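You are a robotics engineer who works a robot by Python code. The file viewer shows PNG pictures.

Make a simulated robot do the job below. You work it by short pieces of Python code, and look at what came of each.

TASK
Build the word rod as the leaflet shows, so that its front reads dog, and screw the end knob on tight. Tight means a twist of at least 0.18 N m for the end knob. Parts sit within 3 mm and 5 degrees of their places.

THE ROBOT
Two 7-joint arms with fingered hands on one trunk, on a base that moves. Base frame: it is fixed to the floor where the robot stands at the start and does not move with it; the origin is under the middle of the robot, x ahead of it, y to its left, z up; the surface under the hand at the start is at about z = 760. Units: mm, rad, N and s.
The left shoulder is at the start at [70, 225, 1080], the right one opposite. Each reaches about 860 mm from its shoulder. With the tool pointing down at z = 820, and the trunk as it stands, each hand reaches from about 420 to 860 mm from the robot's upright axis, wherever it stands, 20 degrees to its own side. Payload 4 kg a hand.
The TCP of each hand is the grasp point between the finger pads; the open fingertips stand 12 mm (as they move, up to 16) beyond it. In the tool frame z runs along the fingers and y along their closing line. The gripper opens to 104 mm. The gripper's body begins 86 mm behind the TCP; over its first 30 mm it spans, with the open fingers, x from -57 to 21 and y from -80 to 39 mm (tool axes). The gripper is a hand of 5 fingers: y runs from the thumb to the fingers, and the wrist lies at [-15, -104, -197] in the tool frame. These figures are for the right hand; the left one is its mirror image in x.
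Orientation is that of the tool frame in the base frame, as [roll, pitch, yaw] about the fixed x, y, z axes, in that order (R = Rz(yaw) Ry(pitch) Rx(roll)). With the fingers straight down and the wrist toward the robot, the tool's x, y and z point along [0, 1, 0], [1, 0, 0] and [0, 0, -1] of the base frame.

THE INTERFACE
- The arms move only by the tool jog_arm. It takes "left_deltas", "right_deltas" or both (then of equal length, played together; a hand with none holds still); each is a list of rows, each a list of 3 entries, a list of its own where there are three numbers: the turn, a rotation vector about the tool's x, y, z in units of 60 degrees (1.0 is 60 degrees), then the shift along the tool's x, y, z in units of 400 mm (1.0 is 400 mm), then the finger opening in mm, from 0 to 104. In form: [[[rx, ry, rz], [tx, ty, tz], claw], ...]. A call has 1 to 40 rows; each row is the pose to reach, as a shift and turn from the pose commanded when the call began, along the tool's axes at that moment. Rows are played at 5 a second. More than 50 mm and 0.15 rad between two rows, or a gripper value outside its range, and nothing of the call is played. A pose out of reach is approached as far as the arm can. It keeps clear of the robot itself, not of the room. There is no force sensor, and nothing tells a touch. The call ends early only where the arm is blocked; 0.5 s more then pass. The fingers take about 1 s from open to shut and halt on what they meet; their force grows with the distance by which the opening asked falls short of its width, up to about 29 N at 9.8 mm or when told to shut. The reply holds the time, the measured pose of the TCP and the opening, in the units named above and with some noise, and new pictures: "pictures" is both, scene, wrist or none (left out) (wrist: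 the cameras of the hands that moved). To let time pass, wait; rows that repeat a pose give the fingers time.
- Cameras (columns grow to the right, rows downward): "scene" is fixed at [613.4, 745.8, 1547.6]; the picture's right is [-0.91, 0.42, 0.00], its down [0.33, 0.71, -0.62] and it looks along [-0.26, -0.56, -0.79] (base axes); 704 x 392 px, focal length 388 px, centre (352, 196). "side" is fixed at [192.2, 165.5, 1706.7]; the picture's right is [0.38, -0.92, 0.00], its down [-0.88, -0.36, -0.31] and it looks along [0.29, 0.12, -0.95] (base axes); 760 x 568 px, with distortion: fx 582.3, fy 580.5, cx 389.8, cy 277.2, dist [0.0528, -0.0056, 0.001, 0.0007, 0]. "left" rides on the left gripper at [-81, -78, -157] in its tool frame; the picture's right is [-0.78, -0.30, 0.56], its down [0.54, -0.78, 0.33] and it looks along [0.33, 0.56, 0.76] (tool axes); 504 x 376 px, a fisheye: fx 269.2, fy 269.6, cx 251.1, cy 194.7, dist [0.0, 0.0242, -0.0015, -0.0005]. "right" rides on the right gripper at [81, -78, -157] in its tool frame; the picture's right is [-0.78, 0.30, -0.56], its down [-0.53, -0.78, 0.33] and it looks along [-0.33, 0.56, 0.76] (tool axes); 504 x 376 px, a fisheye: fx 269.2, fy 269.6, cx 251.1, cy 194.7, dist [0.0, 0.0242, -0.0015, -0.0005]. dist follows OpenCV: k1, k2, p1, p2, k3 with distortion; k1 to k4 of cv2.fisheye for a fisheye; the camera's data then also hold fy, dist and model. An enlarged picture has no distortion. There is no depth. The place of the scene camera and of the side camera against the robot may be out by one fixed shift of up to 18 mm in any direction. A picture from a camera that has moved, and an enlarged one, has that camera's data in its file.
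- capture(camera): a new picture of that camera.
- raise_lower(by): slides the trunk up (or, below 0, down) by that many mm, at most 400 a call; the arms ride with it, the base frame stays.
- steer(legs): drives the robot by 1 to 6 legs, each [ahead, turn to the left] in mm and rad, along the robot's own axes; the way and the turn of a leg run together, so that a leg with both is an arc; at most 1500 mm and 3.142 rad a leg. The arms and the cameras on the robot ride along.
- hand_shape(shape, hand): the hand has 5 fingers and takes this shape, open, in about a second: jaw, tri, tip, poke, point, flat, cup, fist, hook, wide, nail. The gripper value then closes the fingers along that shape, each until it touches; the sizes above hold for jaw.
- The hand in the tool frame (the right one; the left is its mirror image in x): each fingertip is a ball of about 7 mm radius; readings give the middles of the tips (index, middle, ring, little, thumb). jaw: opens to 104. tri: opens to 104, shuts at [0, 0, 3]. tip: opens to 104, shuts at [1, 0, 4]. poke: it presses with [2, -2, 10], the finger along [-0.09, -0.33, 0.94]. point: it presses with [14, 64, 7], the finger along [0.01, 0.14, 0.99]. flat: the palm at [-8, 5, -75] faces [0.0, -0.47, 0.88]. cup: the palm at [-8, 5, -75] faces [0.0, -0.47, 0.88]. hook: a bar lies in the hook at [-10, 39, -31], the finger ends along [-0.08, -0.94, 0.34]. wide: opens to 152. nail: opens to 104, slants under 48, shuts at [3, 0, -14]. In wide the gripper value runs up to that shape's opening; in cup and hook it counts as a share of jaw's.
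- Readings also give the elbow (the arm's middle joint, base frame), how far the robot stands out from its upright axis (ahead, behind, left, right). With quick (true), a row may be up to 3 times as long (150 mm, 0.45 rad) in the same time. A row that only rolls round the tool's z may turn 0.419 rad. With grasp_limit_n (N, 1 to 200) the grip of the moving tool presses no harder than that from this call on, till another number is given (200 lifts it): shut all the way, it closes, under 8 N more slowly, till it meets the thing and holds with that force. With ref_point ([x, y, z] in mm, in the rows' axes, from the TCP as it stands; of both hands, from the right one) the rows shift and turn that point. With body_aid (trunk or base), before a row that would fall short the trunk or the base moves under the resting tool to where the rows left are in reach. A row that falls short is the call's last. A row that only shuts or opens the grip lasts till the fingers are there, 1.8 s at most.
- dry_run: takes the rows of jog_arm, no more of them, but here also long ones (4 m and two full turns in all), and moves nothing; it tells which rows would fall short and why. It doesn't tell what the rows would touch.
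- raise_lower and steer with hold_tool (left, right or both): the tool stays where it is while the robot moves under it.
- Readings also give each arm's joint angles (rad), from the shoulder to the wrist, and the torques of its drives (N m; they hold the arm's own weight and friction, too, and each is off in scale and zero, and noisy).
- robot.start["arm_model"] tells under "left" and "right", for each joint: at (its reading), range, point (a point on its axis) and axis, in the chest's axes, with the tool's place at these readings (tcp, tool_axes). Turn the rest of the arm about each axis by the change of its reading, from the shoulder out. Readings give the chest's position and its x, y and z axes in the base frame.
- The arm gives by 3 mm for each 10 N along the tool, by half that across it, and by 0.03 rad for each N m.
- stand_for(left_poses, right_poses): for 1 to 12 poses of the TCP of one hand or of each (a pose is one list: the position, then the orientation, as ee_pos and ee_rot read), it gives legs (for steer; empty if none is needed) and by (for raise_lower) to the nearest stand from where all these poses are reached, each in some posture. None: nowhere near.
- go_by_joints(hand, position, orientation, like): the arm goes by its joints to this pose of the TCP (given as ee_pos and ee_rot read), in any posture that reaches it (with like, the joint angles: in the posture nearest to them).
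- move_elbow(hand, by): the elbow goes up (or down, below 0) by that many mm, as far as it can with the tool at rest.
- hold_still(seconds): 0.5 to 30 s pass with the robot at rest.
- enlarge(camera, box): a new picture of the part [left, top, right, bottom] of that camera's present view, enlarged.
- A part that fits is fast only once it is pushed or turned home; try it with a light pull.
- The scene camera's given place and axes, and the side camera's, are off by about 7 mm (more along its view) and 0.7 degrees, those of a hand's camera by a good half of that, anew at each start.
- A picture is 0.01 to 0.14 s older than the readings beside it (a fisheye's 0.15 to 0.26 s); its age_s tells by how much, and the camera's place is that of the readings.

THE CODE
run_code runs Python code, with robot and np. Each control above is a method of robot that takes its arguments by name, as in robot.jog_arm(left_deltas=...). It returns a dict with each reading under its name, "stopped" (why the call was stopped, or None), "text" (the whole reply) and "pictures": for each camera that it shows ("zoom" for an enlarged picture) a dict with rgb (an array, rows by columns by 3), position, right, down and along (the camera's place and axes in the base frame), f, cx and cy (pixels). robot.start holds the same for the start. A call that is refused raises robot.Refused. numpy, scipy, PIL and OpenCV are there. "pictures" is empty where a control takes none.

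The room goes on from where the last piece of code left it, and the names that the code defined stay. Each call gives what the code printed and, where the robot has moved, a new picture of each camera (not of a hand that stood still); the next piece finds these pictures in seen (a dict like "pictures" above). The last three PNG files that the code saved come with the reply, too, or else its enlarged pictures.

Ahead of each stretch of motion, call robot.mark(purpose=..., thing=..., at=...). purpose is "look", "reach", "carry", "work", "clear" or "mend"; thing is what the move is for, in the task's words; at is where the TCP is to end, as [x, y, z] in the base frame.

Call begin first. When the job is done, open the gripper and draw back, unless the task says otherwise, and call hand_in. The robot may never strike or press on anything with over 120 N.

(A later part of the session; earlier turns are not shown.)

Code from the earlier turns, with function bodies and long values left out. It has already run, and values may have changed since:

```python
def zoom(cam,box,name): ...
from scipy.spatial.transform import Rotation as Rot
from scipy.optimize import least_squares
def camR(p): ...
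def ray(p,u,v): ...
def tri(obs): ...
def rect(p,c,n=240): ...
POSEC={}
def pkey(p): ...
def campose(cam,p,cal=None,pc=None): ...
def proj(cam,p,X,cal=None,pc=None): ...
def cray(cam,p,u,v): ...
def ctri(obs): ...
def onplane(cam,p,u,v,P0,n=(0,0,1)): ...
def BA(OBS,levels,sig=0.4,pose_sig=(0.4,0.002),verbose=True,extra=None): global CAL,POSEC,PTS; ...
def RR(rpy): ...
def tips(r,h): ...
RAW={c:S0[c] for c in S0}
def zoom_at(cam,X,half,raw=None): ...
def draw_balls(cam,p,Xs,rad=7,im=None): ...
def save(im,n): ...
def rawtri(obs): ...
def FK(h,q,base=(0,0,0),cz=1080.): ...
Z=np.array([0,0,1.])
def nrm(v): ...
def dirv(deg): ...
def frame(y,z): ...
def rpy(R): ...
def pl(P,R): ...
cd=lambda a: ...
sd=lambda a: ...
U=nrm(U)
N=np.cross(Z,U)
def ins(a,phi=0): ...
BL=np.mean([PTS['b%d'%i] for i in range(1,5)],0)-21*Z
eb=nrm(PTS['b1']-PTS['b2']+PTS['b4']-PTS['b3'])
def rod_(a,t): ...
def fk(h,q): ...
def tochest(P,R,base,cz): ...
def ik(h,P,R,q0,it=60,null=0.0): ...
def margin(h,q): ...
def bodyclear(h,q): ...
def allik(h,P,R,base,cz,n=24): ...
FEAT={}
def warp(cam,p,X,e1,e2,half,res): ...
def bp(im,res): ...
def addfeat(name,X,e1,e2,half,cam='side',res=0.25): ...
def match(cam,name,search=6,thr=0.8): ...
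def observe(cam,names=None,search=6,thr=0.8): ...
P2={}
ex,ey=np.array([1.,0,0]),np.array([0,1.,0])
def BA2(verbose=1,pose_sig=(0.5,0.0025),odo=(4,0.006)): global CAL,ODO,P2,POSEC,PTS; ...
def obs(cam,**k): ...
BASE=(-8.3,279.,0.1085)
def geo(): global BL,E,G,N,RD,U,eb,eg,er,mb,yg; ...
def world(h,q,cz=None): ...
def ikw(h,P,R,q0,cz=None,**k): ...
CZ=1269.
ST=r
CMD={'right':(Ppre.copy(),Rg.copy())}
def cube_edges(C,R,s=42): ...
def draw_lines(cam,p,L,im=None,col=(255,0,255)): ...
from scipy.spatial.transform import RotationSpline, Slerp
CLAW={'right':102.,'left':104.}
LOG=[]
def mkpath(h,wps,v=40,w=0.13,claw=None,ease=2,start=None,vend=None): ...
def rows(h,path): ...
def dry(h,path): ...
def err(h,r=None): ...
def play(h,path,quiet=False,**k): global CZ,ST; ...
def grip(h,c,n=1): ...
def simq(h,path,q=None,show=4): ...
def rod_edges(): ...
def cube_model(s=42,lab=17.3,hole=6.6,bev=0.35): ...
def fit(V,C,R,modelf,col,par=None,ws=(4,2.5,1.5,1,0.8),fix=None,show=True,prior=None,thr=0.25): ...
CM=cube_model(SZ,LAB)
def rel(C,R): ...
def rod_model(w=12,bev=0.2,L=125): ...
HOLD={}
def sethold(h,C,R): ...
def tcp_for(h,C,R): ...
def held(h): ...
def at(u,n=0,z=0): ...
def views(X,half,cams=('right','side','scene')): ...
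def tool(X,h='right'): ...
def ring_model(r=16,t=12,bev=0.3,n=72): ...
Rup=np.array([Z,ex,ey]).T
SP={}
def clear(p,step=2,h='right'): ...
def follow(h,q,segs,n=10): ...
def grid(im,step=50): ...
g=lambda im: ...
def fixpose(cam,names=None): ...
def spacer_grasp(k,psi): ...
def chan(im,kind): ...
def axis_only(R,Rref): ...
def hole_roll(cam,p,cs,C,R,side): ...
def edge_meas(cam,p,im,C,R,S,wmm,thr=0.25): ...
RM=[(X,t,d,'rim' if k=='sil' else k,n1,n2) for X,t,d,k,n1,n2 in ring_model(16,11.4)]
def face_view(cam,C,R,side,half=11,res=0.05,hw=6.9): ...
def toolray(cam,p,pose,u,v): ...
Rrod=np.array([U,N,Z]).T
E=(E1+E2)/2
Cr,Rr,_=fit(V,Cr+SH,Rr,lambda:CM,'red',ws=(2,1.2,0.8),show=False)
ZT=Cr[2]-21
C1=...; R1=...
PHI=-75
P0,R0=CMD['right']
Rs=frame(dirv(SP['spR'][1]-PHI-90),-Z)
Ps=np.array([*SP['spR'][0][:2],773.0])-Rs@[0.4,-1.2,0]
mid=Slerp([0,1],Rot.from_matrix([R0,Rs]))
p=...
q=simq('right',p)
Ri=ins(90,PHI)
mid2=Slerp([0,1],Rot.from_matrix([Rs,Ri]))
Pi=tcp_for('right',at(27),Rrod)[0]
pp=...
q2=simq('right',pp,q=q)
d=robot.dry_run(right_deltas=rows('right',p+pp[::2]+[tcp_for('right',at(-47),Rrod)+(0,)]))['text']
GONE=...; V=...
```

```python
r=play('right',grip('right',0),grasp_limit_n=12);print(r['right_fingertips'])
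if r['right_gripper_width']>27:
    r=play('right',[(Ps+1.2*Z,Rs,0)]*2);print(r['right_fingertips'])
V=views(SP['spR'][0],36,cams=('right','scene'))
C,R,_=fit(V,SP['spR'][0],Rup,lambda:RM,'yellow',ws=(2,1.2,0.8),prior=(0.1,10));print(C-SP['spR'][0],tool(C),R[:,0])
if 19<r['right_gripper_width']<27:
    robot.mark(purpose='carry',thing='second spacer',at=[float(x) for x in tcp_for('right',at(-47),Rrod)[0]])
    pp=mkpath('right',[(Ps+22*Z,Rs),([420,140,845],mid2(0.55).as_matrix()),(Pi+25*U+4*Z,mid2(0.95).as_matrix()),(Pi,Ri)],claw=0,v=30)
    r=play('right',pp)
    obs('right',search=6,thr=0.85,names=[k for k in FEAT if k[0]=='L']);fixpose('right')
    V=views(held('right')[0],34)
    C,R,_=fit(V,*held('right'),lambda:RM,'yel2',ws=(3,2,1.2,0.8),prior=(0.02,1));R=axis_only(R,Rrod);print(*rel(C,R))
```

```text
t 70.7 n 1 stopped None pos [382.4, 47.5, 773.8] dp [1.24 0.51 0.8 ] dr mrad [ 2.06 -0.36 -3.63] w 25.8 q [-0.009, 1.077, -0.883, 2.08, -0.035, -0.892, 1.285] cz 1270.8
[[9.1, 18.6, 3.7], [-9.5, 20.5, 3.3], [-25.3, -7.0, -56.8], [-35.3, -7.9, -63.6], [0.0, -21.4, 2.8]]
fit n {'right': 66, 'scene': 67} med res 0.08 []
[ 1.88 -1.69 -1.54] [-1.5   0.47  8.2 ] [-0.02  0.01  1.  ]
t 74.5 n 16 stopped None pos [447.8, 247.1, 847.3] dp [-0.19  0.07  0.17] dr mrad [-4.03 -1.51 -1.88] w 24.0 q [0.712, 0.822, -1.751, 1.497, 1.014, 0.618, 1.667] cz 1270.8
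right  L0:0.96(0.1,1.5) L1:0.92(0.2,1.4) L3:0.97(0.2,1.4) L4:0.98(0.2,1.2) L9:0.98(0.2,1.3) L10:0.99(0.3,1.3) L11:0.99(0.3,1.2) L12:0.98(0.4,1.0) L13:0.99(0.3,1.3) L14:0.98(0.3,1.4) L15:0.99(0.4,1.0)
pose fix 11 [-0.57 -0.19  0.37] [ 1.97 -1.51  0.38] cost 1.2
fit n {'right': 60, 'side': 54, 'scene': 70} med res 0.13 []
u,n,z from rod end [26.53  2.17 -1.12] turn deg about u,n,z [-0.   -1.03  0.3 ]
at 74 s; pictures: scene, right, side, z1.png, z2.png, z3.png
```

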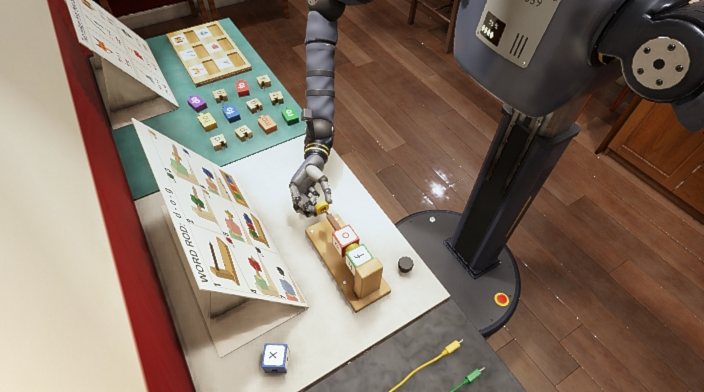

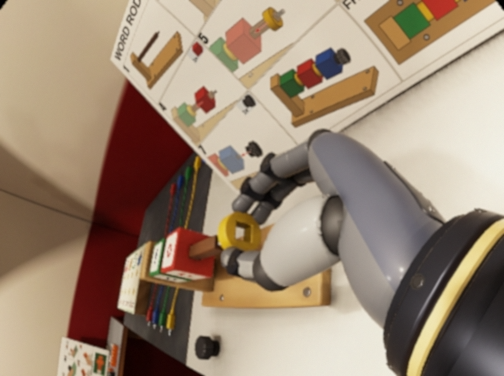

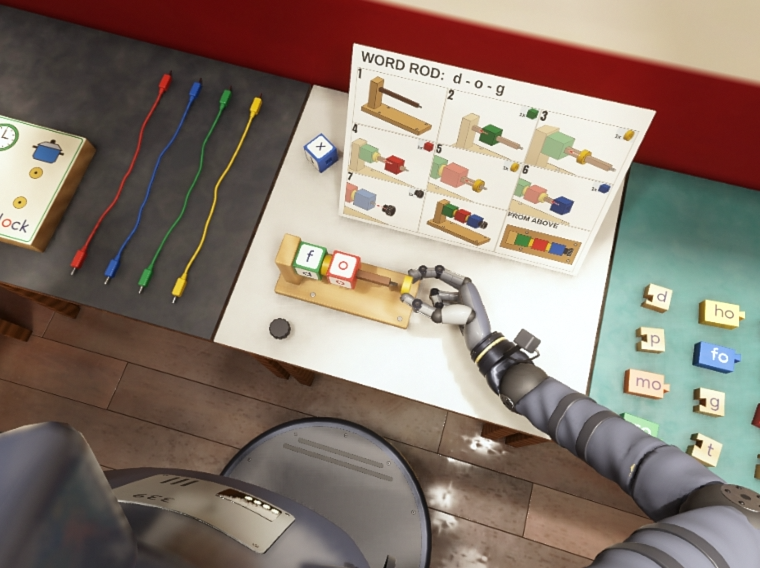

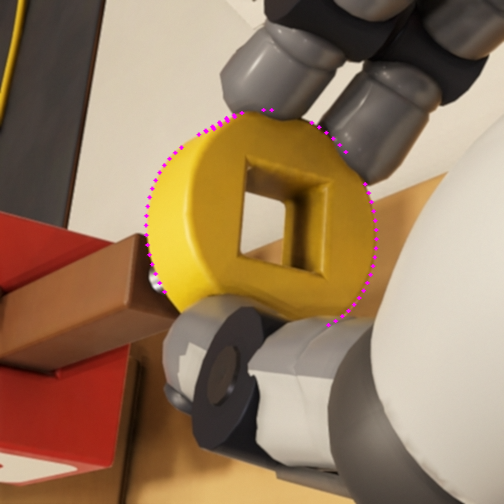

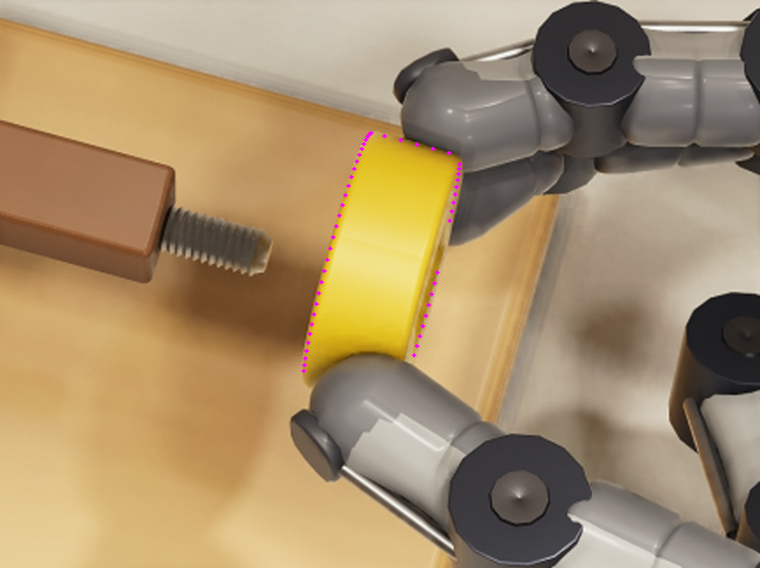

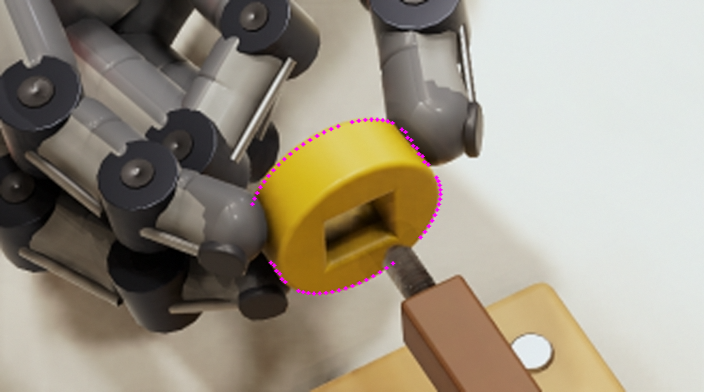

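```python
a,b,_=fit({c:V[c] for c in('side','scene')},C,R,lambda:RM,'yel2',ws=(1.2,0.8),prior=(0.02,1),show=False);print(*rel(a,axis_only(b,Rrod)))
save(np.hstack([face_view('right',C,R,1),face_view('scene',C,R,-1)]),'z3.png')
```

```text
fit n {'side': 60, 'scene': 67} med res 0.10 []
u,n,z from rod end [26.43  2.52 -0.67] turn deg about u,n,z [-0.   -0.87  0.01]
at 74 s; pictures: z3.png
```

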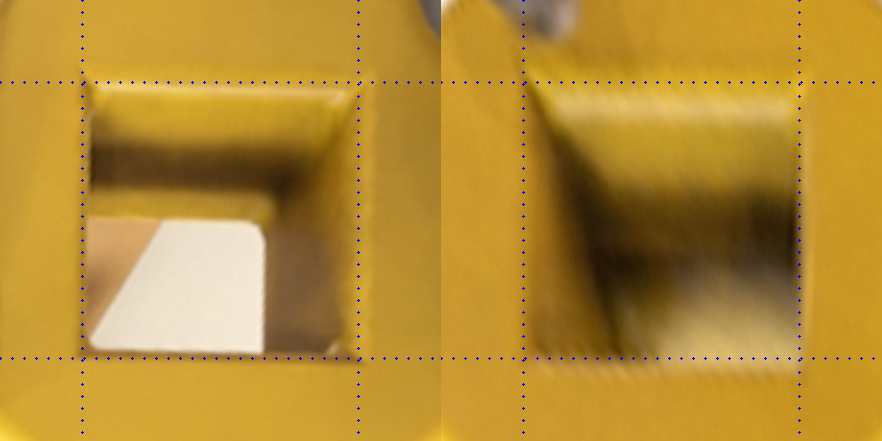

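```python
sethold('right',at(26.45,2.4,-0.8),R@rod_(ex,np.radians(1.5)))
p=mkpath('right',[tcp_for('right',at(16),Rrod),tcp_for('right',at(2),Rrod)],v=7,ease=1,claw=0,vend=2)
r=play('right',p)
V=views(held('right')[0],34,cams=('side','scene'))
C,R,_=fit(V,*held('right'),lambda:RM,'yel2',ws=(2,1.2,0.8),prior=(0.02,1));R=axis_only(R,Rrod);print(*rel(C,R))
if abs((C-E)@U-2)<0.9 and np.linalg.norm(np.degrees(Rot.from_matrix(Rrod.T@R).as_rotvec()))<5:
    p=mkpath('right',[tcp_for('right',at(-47.2),Rrod)],v=10,ease=2,claw=0,vend=3)
    r=play('right',p)
    V=views(held('right')[0]+U*12,50)
    for i,c in enumerate(V): save(V[c]['rgb'],'z%d.png'%(i+1))
```

```text
t 76.0 n 6 stopped None pos [443.8, 272.5, 846.8] dp [ 1.07  1.46 -1.02] dr mrad [ 0.31 -0.76  3.63] w 24.0 q [0.688, 0.778, -1.721, 1.506, 1.051, 0.583, 1.642] cz 1270.8
fit n {'side': 72, 'scene': 58} med res 0.13 []
u,n,z from rod end [ 1.94  0.31 -0.02] turn deg about u,n,z [-0.    4.63  0.52]
t 77.9 n 8 stopped None pos [437.3, 319.4, 847.7] dp [ 0.28 -0.51 -0.12] dr mrad [ 0.31 -0.76  3.63] w 23.8 q [0.646, 0.686, -1.658, 1.51, 1.152, 0.508, 1.497] cz 1270.7
at 78 s; pictures: scene, right, side, z1.png, z2.png, z3.png
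```

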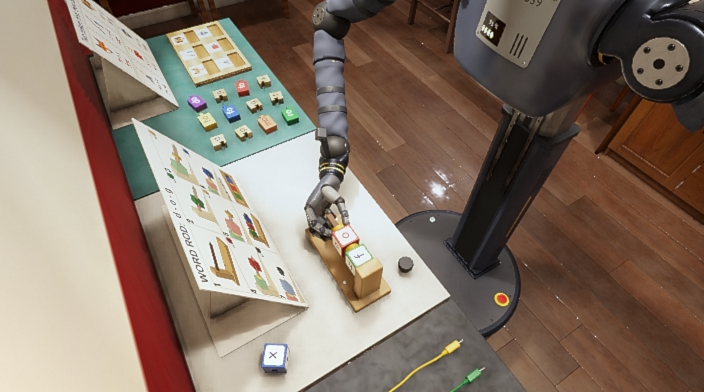

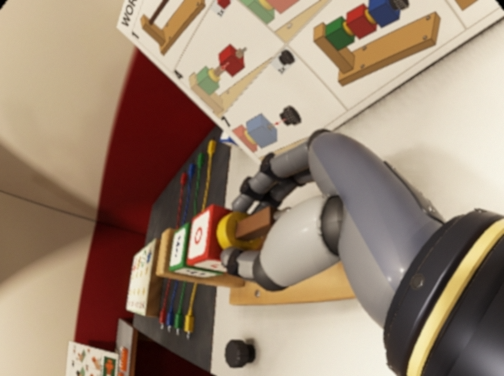

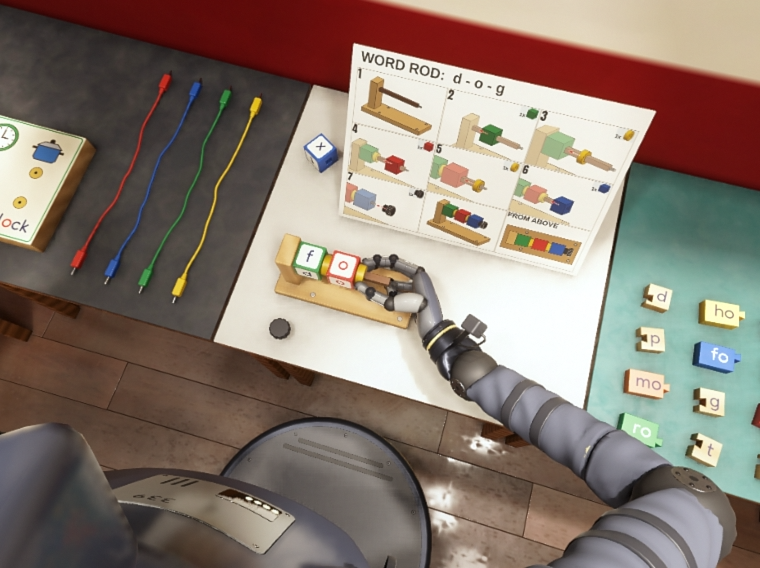

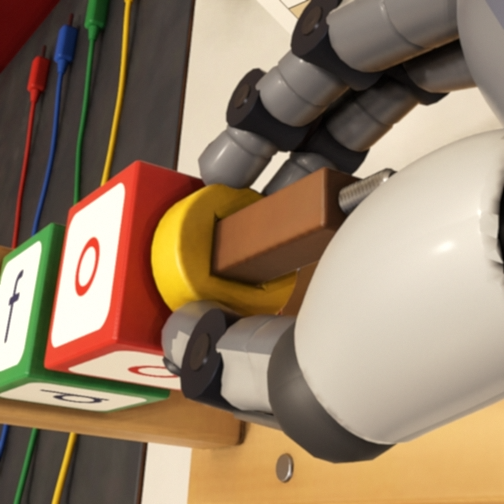

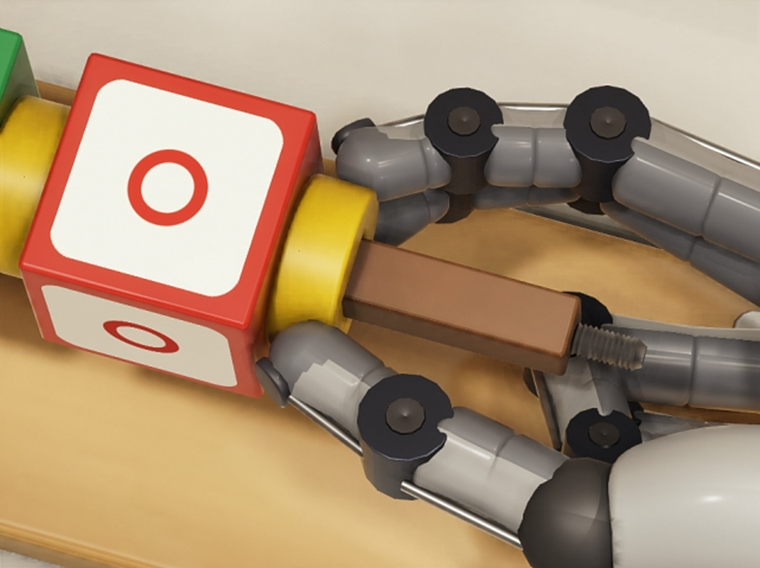

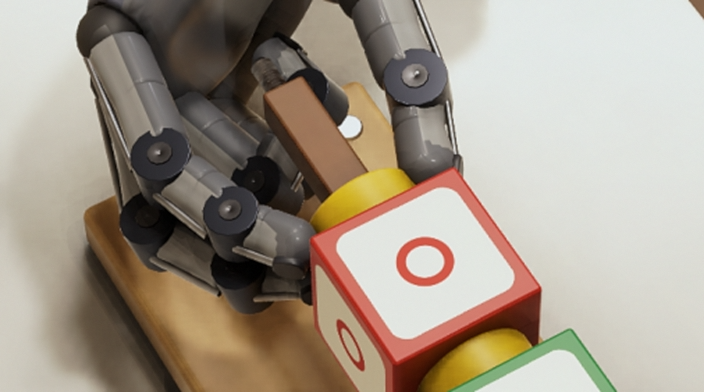

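```python
Rcb=np.array([eb,np.cross(Z,eb),Z]).T
Cb,Rb,_=fit(views(BL,45,cams=('side','scene')),BL,Rcb,lambda:CM,'blue',ws=(2,1.2,0.8));print(Cb,np.degrees(rpy(Rb)))
ybl=rpy(Rb)[2];Rb=rod_(Z,ybl);eb=Rb[:,0];mb=-Rb[:,1]
for k in['L0','L3','L9','L14']: print(k,P2[k])
RAW['scene']=robot.capture(camera='scene')['pictures']['scene']
for q_ in[(218,356),(309,307)]:
    s=least_squares(lambda X:proj('scene',RAW['scene'],[X[0],X[1],ZT])-q_,[600,400]);print('leaflet foot',s.x)
print('TL',rawtri([('side',354,43),('scene',198,289)]))
qL=np.array(ST['left_joint angles'])
for cz in(1270,1180):
  for a in(-15,0,15,30):
    Rg_=frame(mb,-cd(a)*Z-sd(a)*eb);Q=Rg_.T@Rb;Ri_=Rrod@Q.T
    s='cz %d a %d '%(cz,a)
    for nme,P,R in[('pick',Cb+12*Z,Rg_),('A0',at(45,0,12),Ri_),('A1',at(-20,0,12),Ri_)]:
        o=allik('left',P,R,BASE,cz,n=16);s+=' | %s %s'%(nme,('%.2f %s'%(o[0][0],o[0][1].round(1))) if o else '--')
    print(s)
```

```text
fit n {'side': 86, 'scene': 59} med res 0.06 []
[639.76 496.32 781.49] [ 0.02  0.04 64.29]
L0 [ 692.49  411.91 1013.55]
L3 [672.35 395.07 975.42]
L9 [616.28 396.   879.3 ]
L14 [576.63 387.56 809.51]
leaflet foot [740.3  439.74]
leaflet foot [547.36 419.69]
TL (array([ 698.81,  440.79, 1024.86]), array([ 0.67, -0.59,  0.83,  0.31]))
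cz 1270 a -15  | pick 0.74 [ 0.8  0.3 -1.   1.1  0.5 -0.8  0.1] | A0 0.32 [ 1.1 -0.1 -1.4  0.9  1.7 -1.6 -2.3] | A1 0.52 [ 1.3  0.1 -1.8  1.1 -1.   1.4  0.8]
cz 1270 a 0  | pick 0.82 [ 0.9  0.4 -1.2  0.9  1.1 -0.6 -0.1] | A0 0.12 [ 1.1 -0.3 -1.3  0.6 -1.7  1.8  0.9] | A1 0.35 [ 1.2 -0.  -1.7  0.9 -1.3  1.7  1. ]
cz 1270 a 15  | pick 0.64 [ 0.9  0.3 -0.9  0.7  1.4 -0.8 -0.5] | A0 -- | A1 0.15 [ 1.2 -0.2 -1.6  0.6 -1.5  1.9  1. ]
cz 1270 a 30  | pick -- | A0 -- | A1 --
cz 1180 a -15  | pick 0.85 [ 0.9  0.4 -1.   1.3  0.6 -1.   0.1] | A0 0.40 [ 1.4 -0.  -1.7  1.1 -1.   1.5  0.9] | A1 0.50 [ 1.4  0.2 -1.7  1.2 -1.   1.5  0.9]
cz 1180 a 0  | pick 0.94 [ 1.1  0.5 -1.3  1.2  1.1 -0.8  0.1] | A0 0.23 [ 1.4 -0.2 -1.7  0.9 -1.1  1.7  1. ] | A1 0.38 [ 1.5  0.  -1.8  1.1 -1.   1.6  1. ]
cz 1180 a 15  | pick 0.74 [ 1.3  0.5 -1.8  1.   2.1 -0.6 -0.3] | A0 -- | A1 0.22 [ 1.5 -0.2 -1.9  0.9 -1.   1.8  1.1]
cz 1180 a 30  | pick 0.67 [ 0.9  0.3 -0.6  0.7  1.4 -1.1 -0.5] | A0 -- | A1 0.01 [ 1.4 -0.4 -2.   0.6 -1.1  2.   1.1]
at 78 s; pictures: z1.png, z2.png
```

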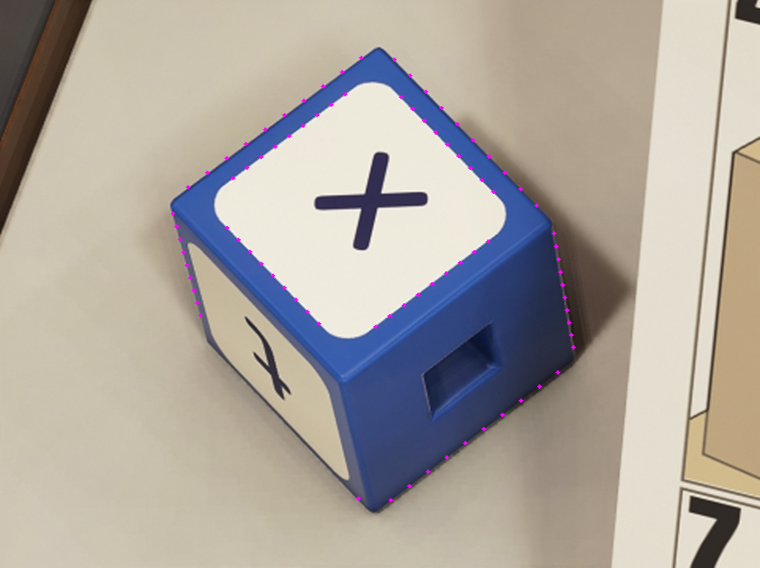

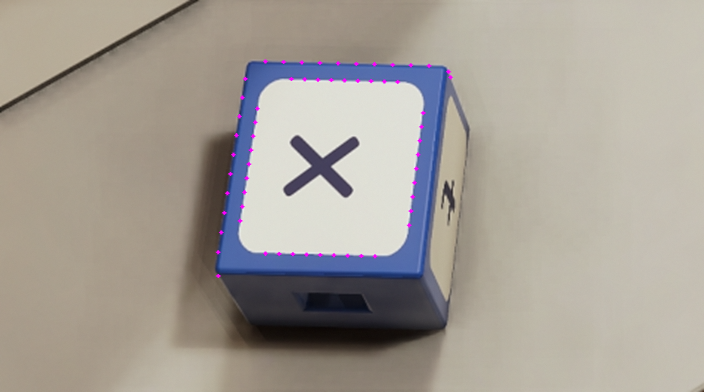

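```python
Ls=np.array([l[4]['left_ee_pos']+l[4]['left_ee_rot'] for l in LOG[-12:]]);print(Ls[:,:3].mean(0),Ls[:,:3].std(0))
CMD['left']=(Ls[:,:3].mean(0),Rot.from_euler('xyz',Ls[:,3:]).mean().as_matrix());CLAW['left']=104.
def play2(pl_,pr_,**k):
    global ST,CZ
    n=max(len(pl_),len(pr_));pl_=pl_+[pl_[-1]]*(n-len(pl_));pr_=pr_+[pr_[-1]]*(n-len(pr_))
    r=robot.jog_arm(left_deltas=rows('left',pl_),right_deltas=rows('right',pr_),**k);ST=r;CZ=r['chest position'][2]
    for h,path in(('left',pl_),('right',pr_)):
        CMD[h]=(path[-1][0].copy(),path[-1][1].copy());CLAW[h]=path[-1][2];dp,dr=err(h);LOG.append((h,CMD[h],dp,dr,r))
        print(h,'t',r['time_s'],'n',n,'stopped',r['stopped'],'pos',r[h+'_ee_pos'],'dp',dp,'dr mrad',dr*1000,'w',r[h+'_gripper_width'],'q',r[h+'_joint angles'],'cz',CZ)
    if r['stopped']: print(r['text'])
    return r
Rgb=frame(mb,-Z);Pgb=Cb+12*Z+2*eb+1.0*mb
Ppre=Pgb+[-18,16,62];P0,R0=CMD['left'];mid=Slerp([0,1],Rot.from_matrix([R0,Rgb]))
pL=mkpath('left',[([500,640,1020],mid(0.6).as_matrix(),80),(Ppre+[-25,22,40],mid(0.97).as_matrix(),68),(Ppre,Rgb,66)],v=44)
q=simq('left',pL,show=3);clear(pL,h='left')
print(robot.dry_run(left_deltas=rows('left',pL+[(Pgb,Rgb,64)]))['text'][:400])
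P0r,R0r=CMD['right']
pR=mkpath('right',[(P0r+40*U+2*Z,R0r,52),(P0r+85*U+8*Z,R0r,52),(P0r+215*U+35*Z-15*N,R0r,52)],v=30)
simq('right',pR);clear(pR);print(robot.dry_run(right_deltas=rows('right',pR))['text'][:200])
```

```text
[ 294.71  807.62 1264.01] [0.32 0.59 0.17]
0 [ 303.  802. 1254.] [-0.03  1.32  0.92  1.99  1.49 -1.86  0.22] elb [  12.  833. 1204.] err 0.000
3 [ 371.  752. 1176.] [-0.15  1.36  0.66  2.08  1.43 -1.49  0.28] elb [   9.  834. 1213.] err 0.000
6 [ 444.  691. 1088.] [-0.4   1.87  0.27  2.04  1.48 -0.72  0.47] elb [  60.  828. 1358.] err 0.000
9 [ 515.  626. 1002.] [-0.95  2.25  0.47  1.85  1.31 -0.35  0.74] elb [ 192.  780. 1381.] err 0.000
11 [559. 577. 948.] [-1.15  2.51  0.48  1.65  1.25 -0.16  0.86] elb [ 270.  725. 1365.] err 0.006
12 [581. 553. 919.] [-1.15  2.57  0.47  1.54  1.25 -0.09  0.89] elb [ 281.  710. 1369.] err 0.234
13 [603. 532. 889.] [-1.15  2.57  0.51  1.45  1.18 -0.06  0.96] elb [ 281.  709. 1370.] err 0.500
14 [617. 519. 867.] [-1.15  2.57  0.53  1.41  1.01 -0.06  1.12] elb [ 282.  709. 1370.] err 0.671
15 [624. 514. 855.] [-1.15  2.57  0.54  1.38  0.87 -0.06  1.26] elb [ 282.  709. 1370.] err 0.753
worst margin 0.00
[ 303.  802. 1254.] lowest 0 [ 353.  807. 1259.] cam [ 234.  713. 1411.] wrist [ 198.  806. 1451.]
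[ 346.  771. 1205.] lowest 0 [ 396.  773. 1210.] cam [ 271.  687. 1362.] wrist [ 241.  782. 1402.]
[ 395.  732. 1147.] lowest 0 [ 445.  730. 1152.] cam [ 314.  654. 1304.] wrist [ 292.  751. 1343.]
[ 444.  691. 1088.] lowest 0 [ 493.  685. 1093.] cam [ 356.  620. 1245.] wrist [ 342.  719. 1285.]
[ 491.  648. 1031.] lowest 0 [ 540.  638. 1036.] cam [ 398.  585. 1188.] wrist [ 393.  684. 1228.]
[537. 601. 975.] lowest 0 [585. 586. 980.] cam [ 438.  548. 1132.] wrist [ 443.  647. 1172.]
[581. 553. 919.] lowest 0 [627. 533. 924.] cam [ 478.  510. 1076.] wrist [ 492.  608. 1116.]
[617. 519. 867.] lowest 0 [662. 498. 872.] cam [ 511.  480. 1024.] wrist [ 529.  578. 1064.]
[624. 514. 855.] lowest 0 [669. 492. 860.] cam [ 518.  475. 1012.] wrist [ 536.  572. 1052.]
left hand would fall short: row 13, 14, 15, 16, 17 (row 13: joint 1, 2 at its end (1 is at the shoulder); short by 32.0 mm and 0.035 rad; another posture of the arm reaches the last pose; with body_aid the robot looks for a place from which the rows are in reach)
left fingertips at the last pose, as now bent (base frame): [[690.0, 466.0, 790.0], [699.0, 481.0, 789.0], [707.0, 496.0, 793.0], [711.0
0 [438. 311. 848.] [ 0.65  0.7  -1.67  1.51  1.13  0.52  1.52] elb [ 265. -117. 1059.] err 0.000
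4 [447. 212. 860.] [ 0.73  0.91 -1.77  1.52  0.94  0.66  1.79] elb [ 255. -168. 1106.] err 0.000
8 [447. 113. 881.] [ 0.79  1.1  -1.83  1.5   0.76  0.81  2.02] elb [ 231. -208. 1149.] err 0.000
9 [447. 105. 883.] [ 0.79  1.11 -1.83  1.49  0.74  0.83  2.04] elb [ 228. -211. 1152.] err 0.000
worst margin 0.73
[438. 311. 848.] lowest 4 [459. 234. 782.] cam [404. 147. 945.] wrist [356. 103. 860.]
[444. 266. 851.] lowest 4 [465. 189. 786.] cam [410. 102. 948.] wrist [362.  58. 863.]
[447. 212. 860.] lowest 4 [468. 135. 794.] cam [413.  48. 957.] wrist [365.   4. 871.]
[447. 158. 870.] lowest 4 [468.  81. 805.] cam [413.  -6. 967.] wrist [365. -50. 882.]
[447. 113. 881.] lowest 4 [468.  36. 815.] cam [413. -50. 978.] wrist [365. -94. 892.]
[447. 105. 883.] lowest 4 [468.  28. 817.] cam [413. -59. 980.] wrist [ 365. -103.  894.]
every row is in reach
right fingertips at the last pose, as now bent (base frame): [[467.0, 111.0, 886.0], [462.0, 111.0, 869.0], [443.0, 39.0, 859.0], [440.0, 33.0, 847.0], [427.0, 106.0, 890.0]]
at 78 s; pictures: scene, side
```

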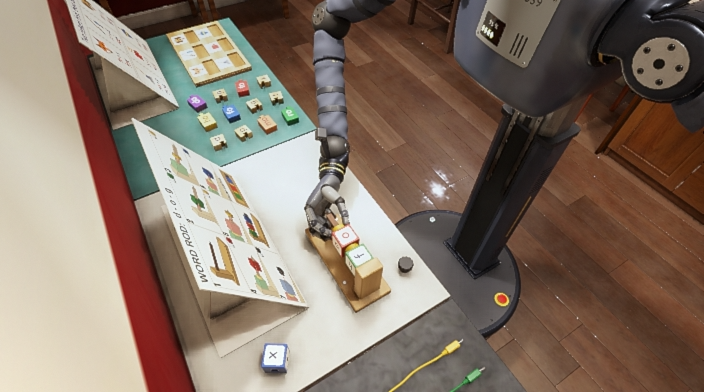

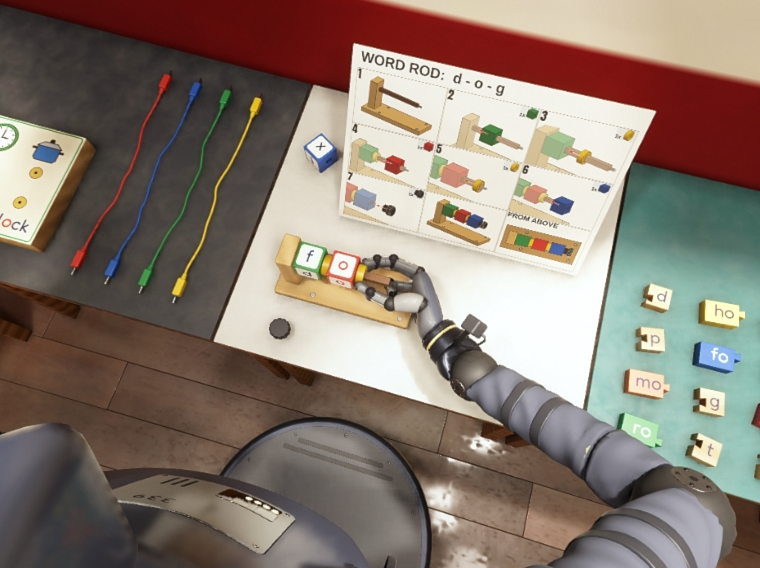

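```python
robot.mark(purpose='clear',thing='second spacer',at=[float(x) for x in pR[-1][0]])
play('right',grip('right',50))
pR=mkpath('right',[(P0r+40*U+2*Z,R0r,52),(P0r+85*U+8*Z,R0r,52),(P0r+200*U+30*Z-10*N,R0r,52)],v=34)
play('right',pR)
Ppre=Pgb+[-26,24,70]
qp,e=ikw('left',Ppre,Rgb,[1.0,0.4,-1.2,1.2,1.1,-0.8,0.1]);print(qp,e)
q0=np.array(ST['left_joint angles'])
for s in np.linspace(0,1,11):
    P,R,pts=world('left',q0+(qp-q0)*s);print(P.round(),R[:,2],'elbow',pts[3].round(),'cam',(P+R@[-81,-78,-157]).round(),'fing',(P+R@[0,70,0]).round())
```

```text
t 79.3 n 1 stopped None pos [437.3, 319.9, 847.7] dp [ 0.28 -0.01 -0.12] dr mrad [ 0.31 -0.76  3.63] w 50.3 q [0.646, 0.684, -1.658, 1.51, 1.152, 0.506, 1.497] cz 1270.6
t 81.4 n 8 stopped None pos [450.1, 120.3, 877.9] dp [-0.18  0.2   0.08] dr mrad [ 0.31 -0.76  3.63] w 50.8 q [0.829, 1.07, -1.89, 1.491, 0.803, 0.819, 1.988] cz 1270.9
[ 0.96  0.61 -1.2   1.27  1.07 -0.77  0.06] 1.5979037791383826e-05
[ 295.  809. 1264.] [ 0. -0. -1.] elbow [  14.  833. 1205.] cam [ 226.  720. 1421.] fing [ 365.  816. 1264.]
[ 336.  811. 1222.] [ 0.01 -0.11 -0.99] elbow [  27.  828. 1182.] cam [ 265.  740. 1388.] fing [ 405.  818. 1222.]
[ 378.  804. 1177.] [ 0.01 -0.19 -0.98] elbow [  44.  821. 1160.] cam [ 307.  749. 1348.] fing [ 448.  810. 1177.]
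[ 421.  787. 1130.] [-0.   -0.26 -0.97] elbow [  64.  813. 1141.] cam [ 349.  745. 1304.] fing [ 490.  792. 1129.]
[ 462.  760. 1083.] [-0.02 -0.3  -0.95] elbow [  87.  802. 1125.] cam [ 390.  728. 1259.] fing [ 532.  762. 1081.]
[ 500.  724. 1037.] [-0.04 -0.31 -0.95] elbow [ 113.  790. 1113.] cam [ 427.  698. 1214.] fing [ 570.  723. 1035.]
[533. 682. 994.] [-0.06 -0.3  -0.95] elbow [ 140.  776. 1105.] cam [ 459.  658. 1171.] fing [603. 677. 992.]
[561. 637. 955.] [-0.07 -0.26 -0.96] elbow [ 168.  761. 1101.] cam [ 483.  612. 1130.] fing [630. 626. 953.]
[583. 593. 920.] [-0.07 -0.2  -0.98] elbow [ 197.  745. 1102.] cam [ 499.  565. 1092.] fing [651. 576. 918.]
[600. 553. 889.] [-0.05 -0.11 -0.99] elbow [ 224.  727. 1107.] cam [ 508.  520. 1055.] fing [667. 530. 888.]
[616. 522. 863.] [ 0.  0. -1.] elbow [ 251.  709. 1116.] cam [ 510.  483. 1020.] fing [679. 491. 863.]
at 81 s; pictures: scene, right, side
```

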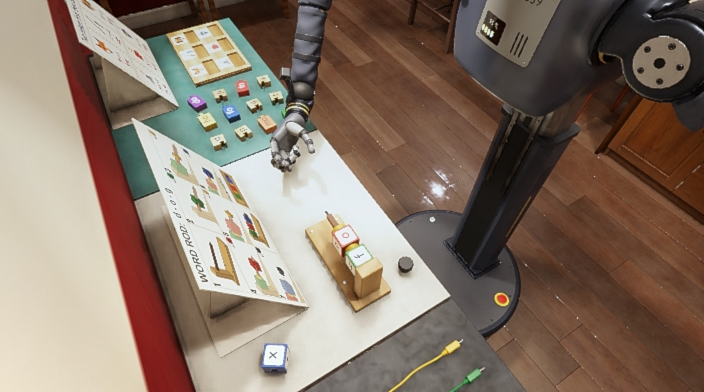

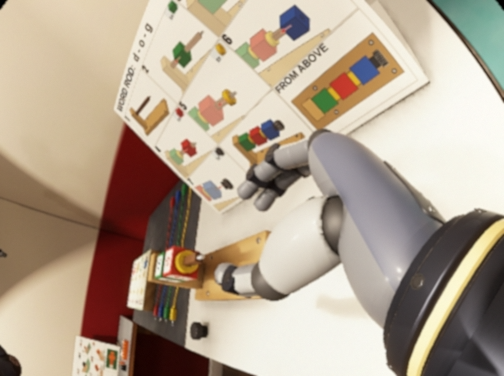

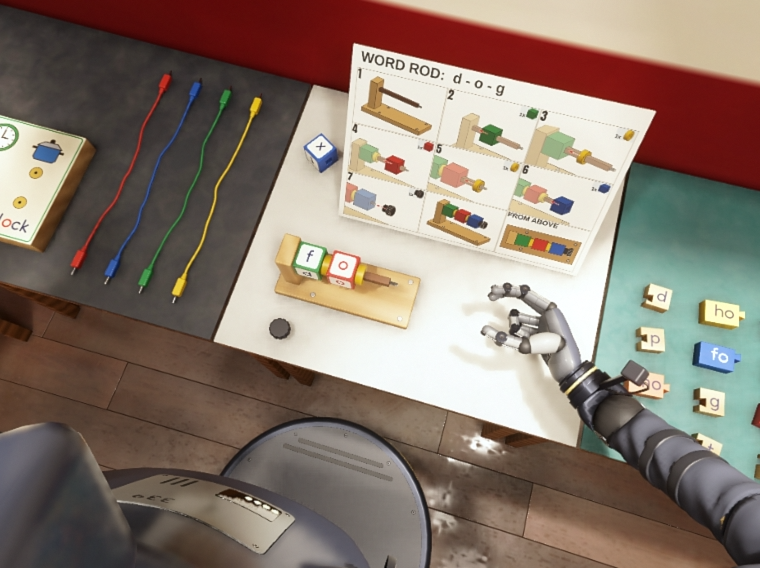

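```python
robot.mark(purpose='reach',thing='blue cube',at=[float(x) for x in Pgb])
r=robot.hand_shape(shape='tri',hand='left')
r=robot.go_by_joints(hand='left',position=[float(x) for x in Ppre],orientation=[float(x) for x in rpy(Rgb)],like=[float(x) for x in qp]);ST=r
CMD['left']=(Ppre.copy(),Rgb.copy());CLAW['left']=102.;print(err('left'),r['left_joint angles'],r['left_fingertips'],r['stopped'],r['chest position'])
obs('left',search=8,thr=0.85,names=[k for k in FEAT if k not in GONE]);fixpose('left')
V=views(Cb,45,cams=('left',));a,b,_=fit(V,Cb,Rb,lambda:CM,'blue',ws=(3,2,1.2,0.8),prior=(0.3,30));print(a-Cb)
```

```text
(array([ 0.67,  0.81, -0.19]), array([0.  , 0.01, 0.  ])) [0.939, 0.606, -1.157, 1.269, 1.051, -0.801, 0.045] [[-9.3, 58.0, 3.2], [9.2, 58.8, 4.2], [25.8, -7.9, -55.2], [36.0, -8.3, -62.5], [0.2, -60.7, 1.9]] None [-7.1, 277.7, 1271.2]
left  x:0.92(0.4,-1.4) L9:0.87(0.0,1.6) L10:0.90(-0.7,2.5) L13:0.90(-2.4,0.4) L14:0.85(-1.0,0.2) L15:0.93(-3.5,2.8)
pose fix 6 [-2.03  1.47 -3.6 ] [ -0.16   2.61 -13.38] cost 14.8
fit n {'left': 99} med res 0.07 []
[ 0.24 -0.05 -0.45]
at 86 s; pictures: scene, left, side, z1.png
```

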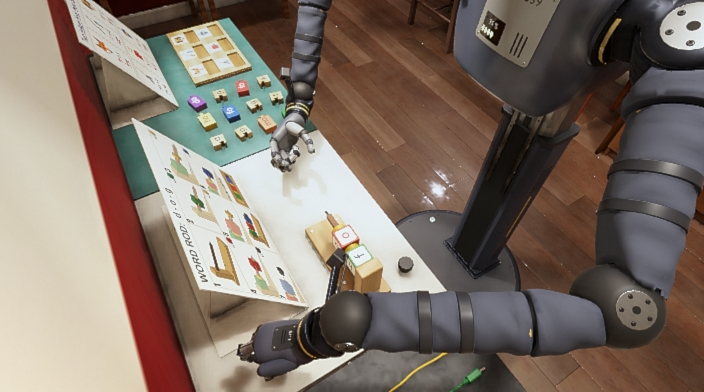

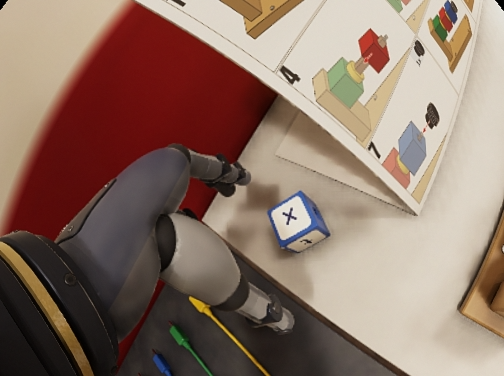

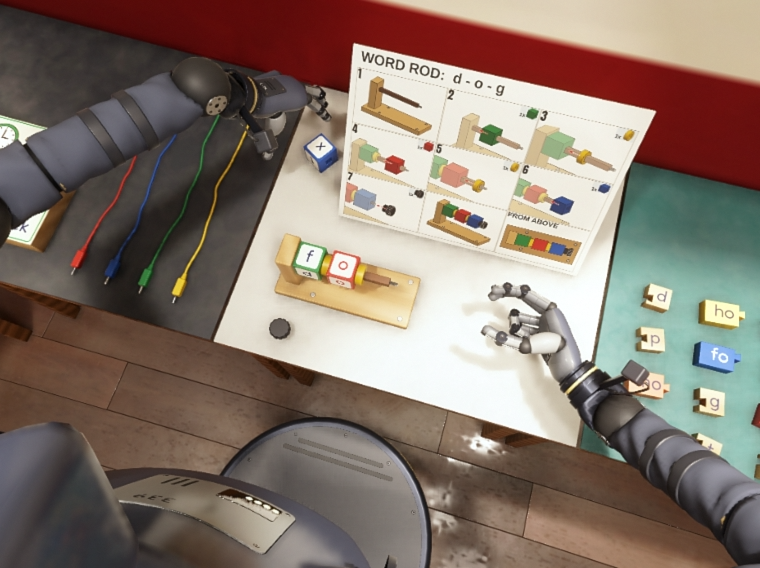

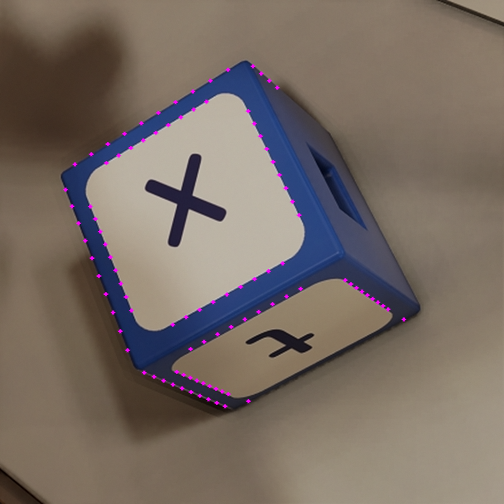

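```python
T=tips(ST,'left');print(err('left')[1]*1000)
a=zoom_at('side',T[0],40);save(draw_balls('side',a,T[[0,1,4]]),'z1.png')
b=zoom_at('scene',T[[0,4]].mean(0),55);save(draw_balls('scene',b,T[[0,1,4]]),'z2.png')
c=zoom_at('left',T[[0,4]].mean(0),80);save(draw_balls('left',c,T[[0,1,4]]),'z3.png')
o,Rc=campose('left',RAW['left']);print('camera shift in the base frame',Rc@POSEC[pkey(RAW['left'])][:3],Rc@POSEC[pkey(RAW['left'])][3:]*1000)
```

```text
[1.51 5.48 4.97]
camera shift in the base frame [-1.8   2.17  3.36] [-9.77  1.44  9.41]
at 86 s; pictures: z1.png, z2.png, z3.png
```

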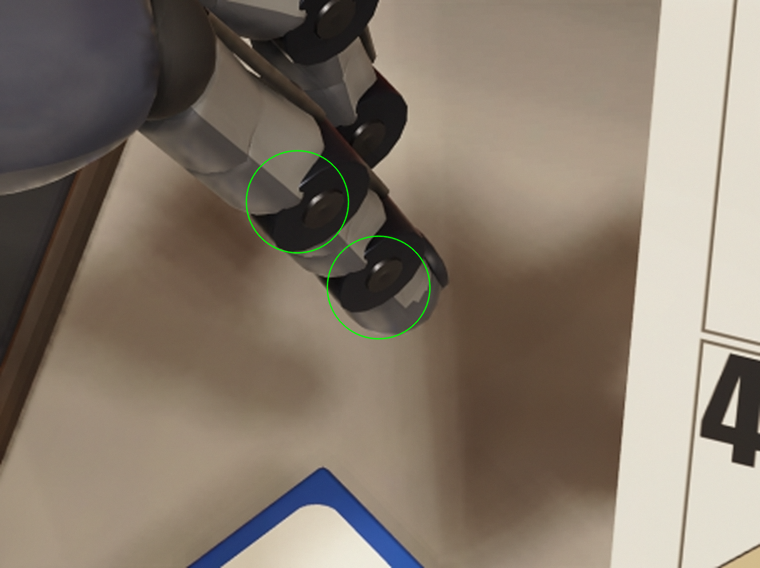

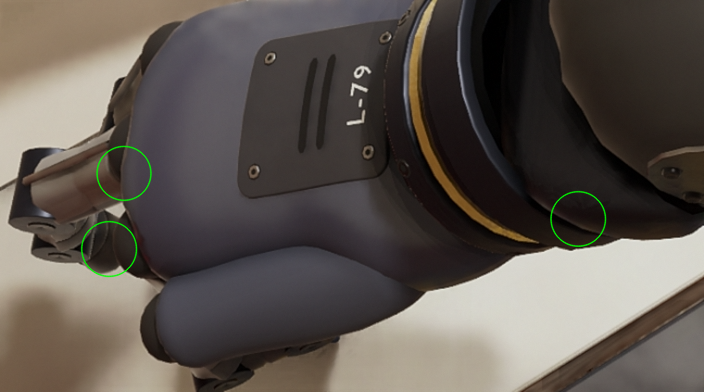

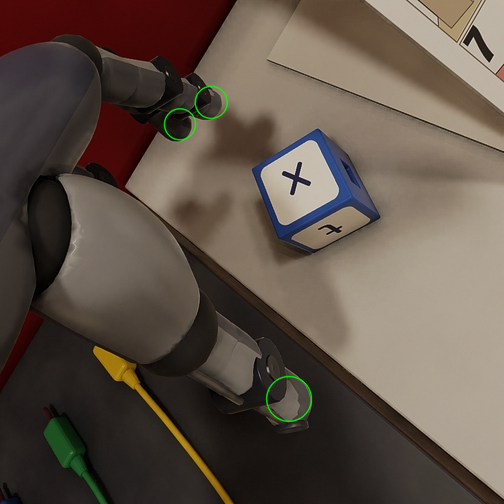

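```python
Pgb=Cb+12*Z+2.5*eb+0.5*mb
p=mkpath('left',[(Pgb+[-6,6,32],Rgb,70),(Pgb+14*Z,Rgb,64),(Pgb,Rgb,60)],v=20,vend=3)
r=play('left',p)
obs('left',search=8,thr=0.85,names=[k for k in FEAT if k not in GONE]);fixpose('left');GONE|={'x'}
V=views(Cb,45,cams=('left','side'));a,b,_=fit(V,Cb,Rb,lambda:CM,'blue',ws=(3,2,1.2,0.8),prior=(0.3,30));print(a-Cb)
T=tips(r,'left');save(draw_balls('side',V['side'],T[[0,1,4]]),'z3.png')
```

```text
t 88.0 n 7 stopped None pos [641.5, 497.6, 793.6] dp [ 0.21 -0.76  0.11] dr mrad [-0.29  6.34  4.97] w 57.4 q [0.904, 0.403, -1.162, 0.934, 1.087, -0.663, -0.119] cz 1271.1
left  x:0.97(1.5,-0.6) L9:0.96(-0.2,-0.2) L13:0.98(-0.5,-0.3) L14:0.95(-0.3,-0.4)
pose fix 4 [ 0.26  0.11 -0.61] [-3.63  0.46 -4.82] cost 4.0
fit n {'left': 77, 'side': 70} med res 0.10 []
[ 1.47  0.13 -1.58]
at 88 s; pictures: scene, left, side, z1.png, z2.png, z3.png
```

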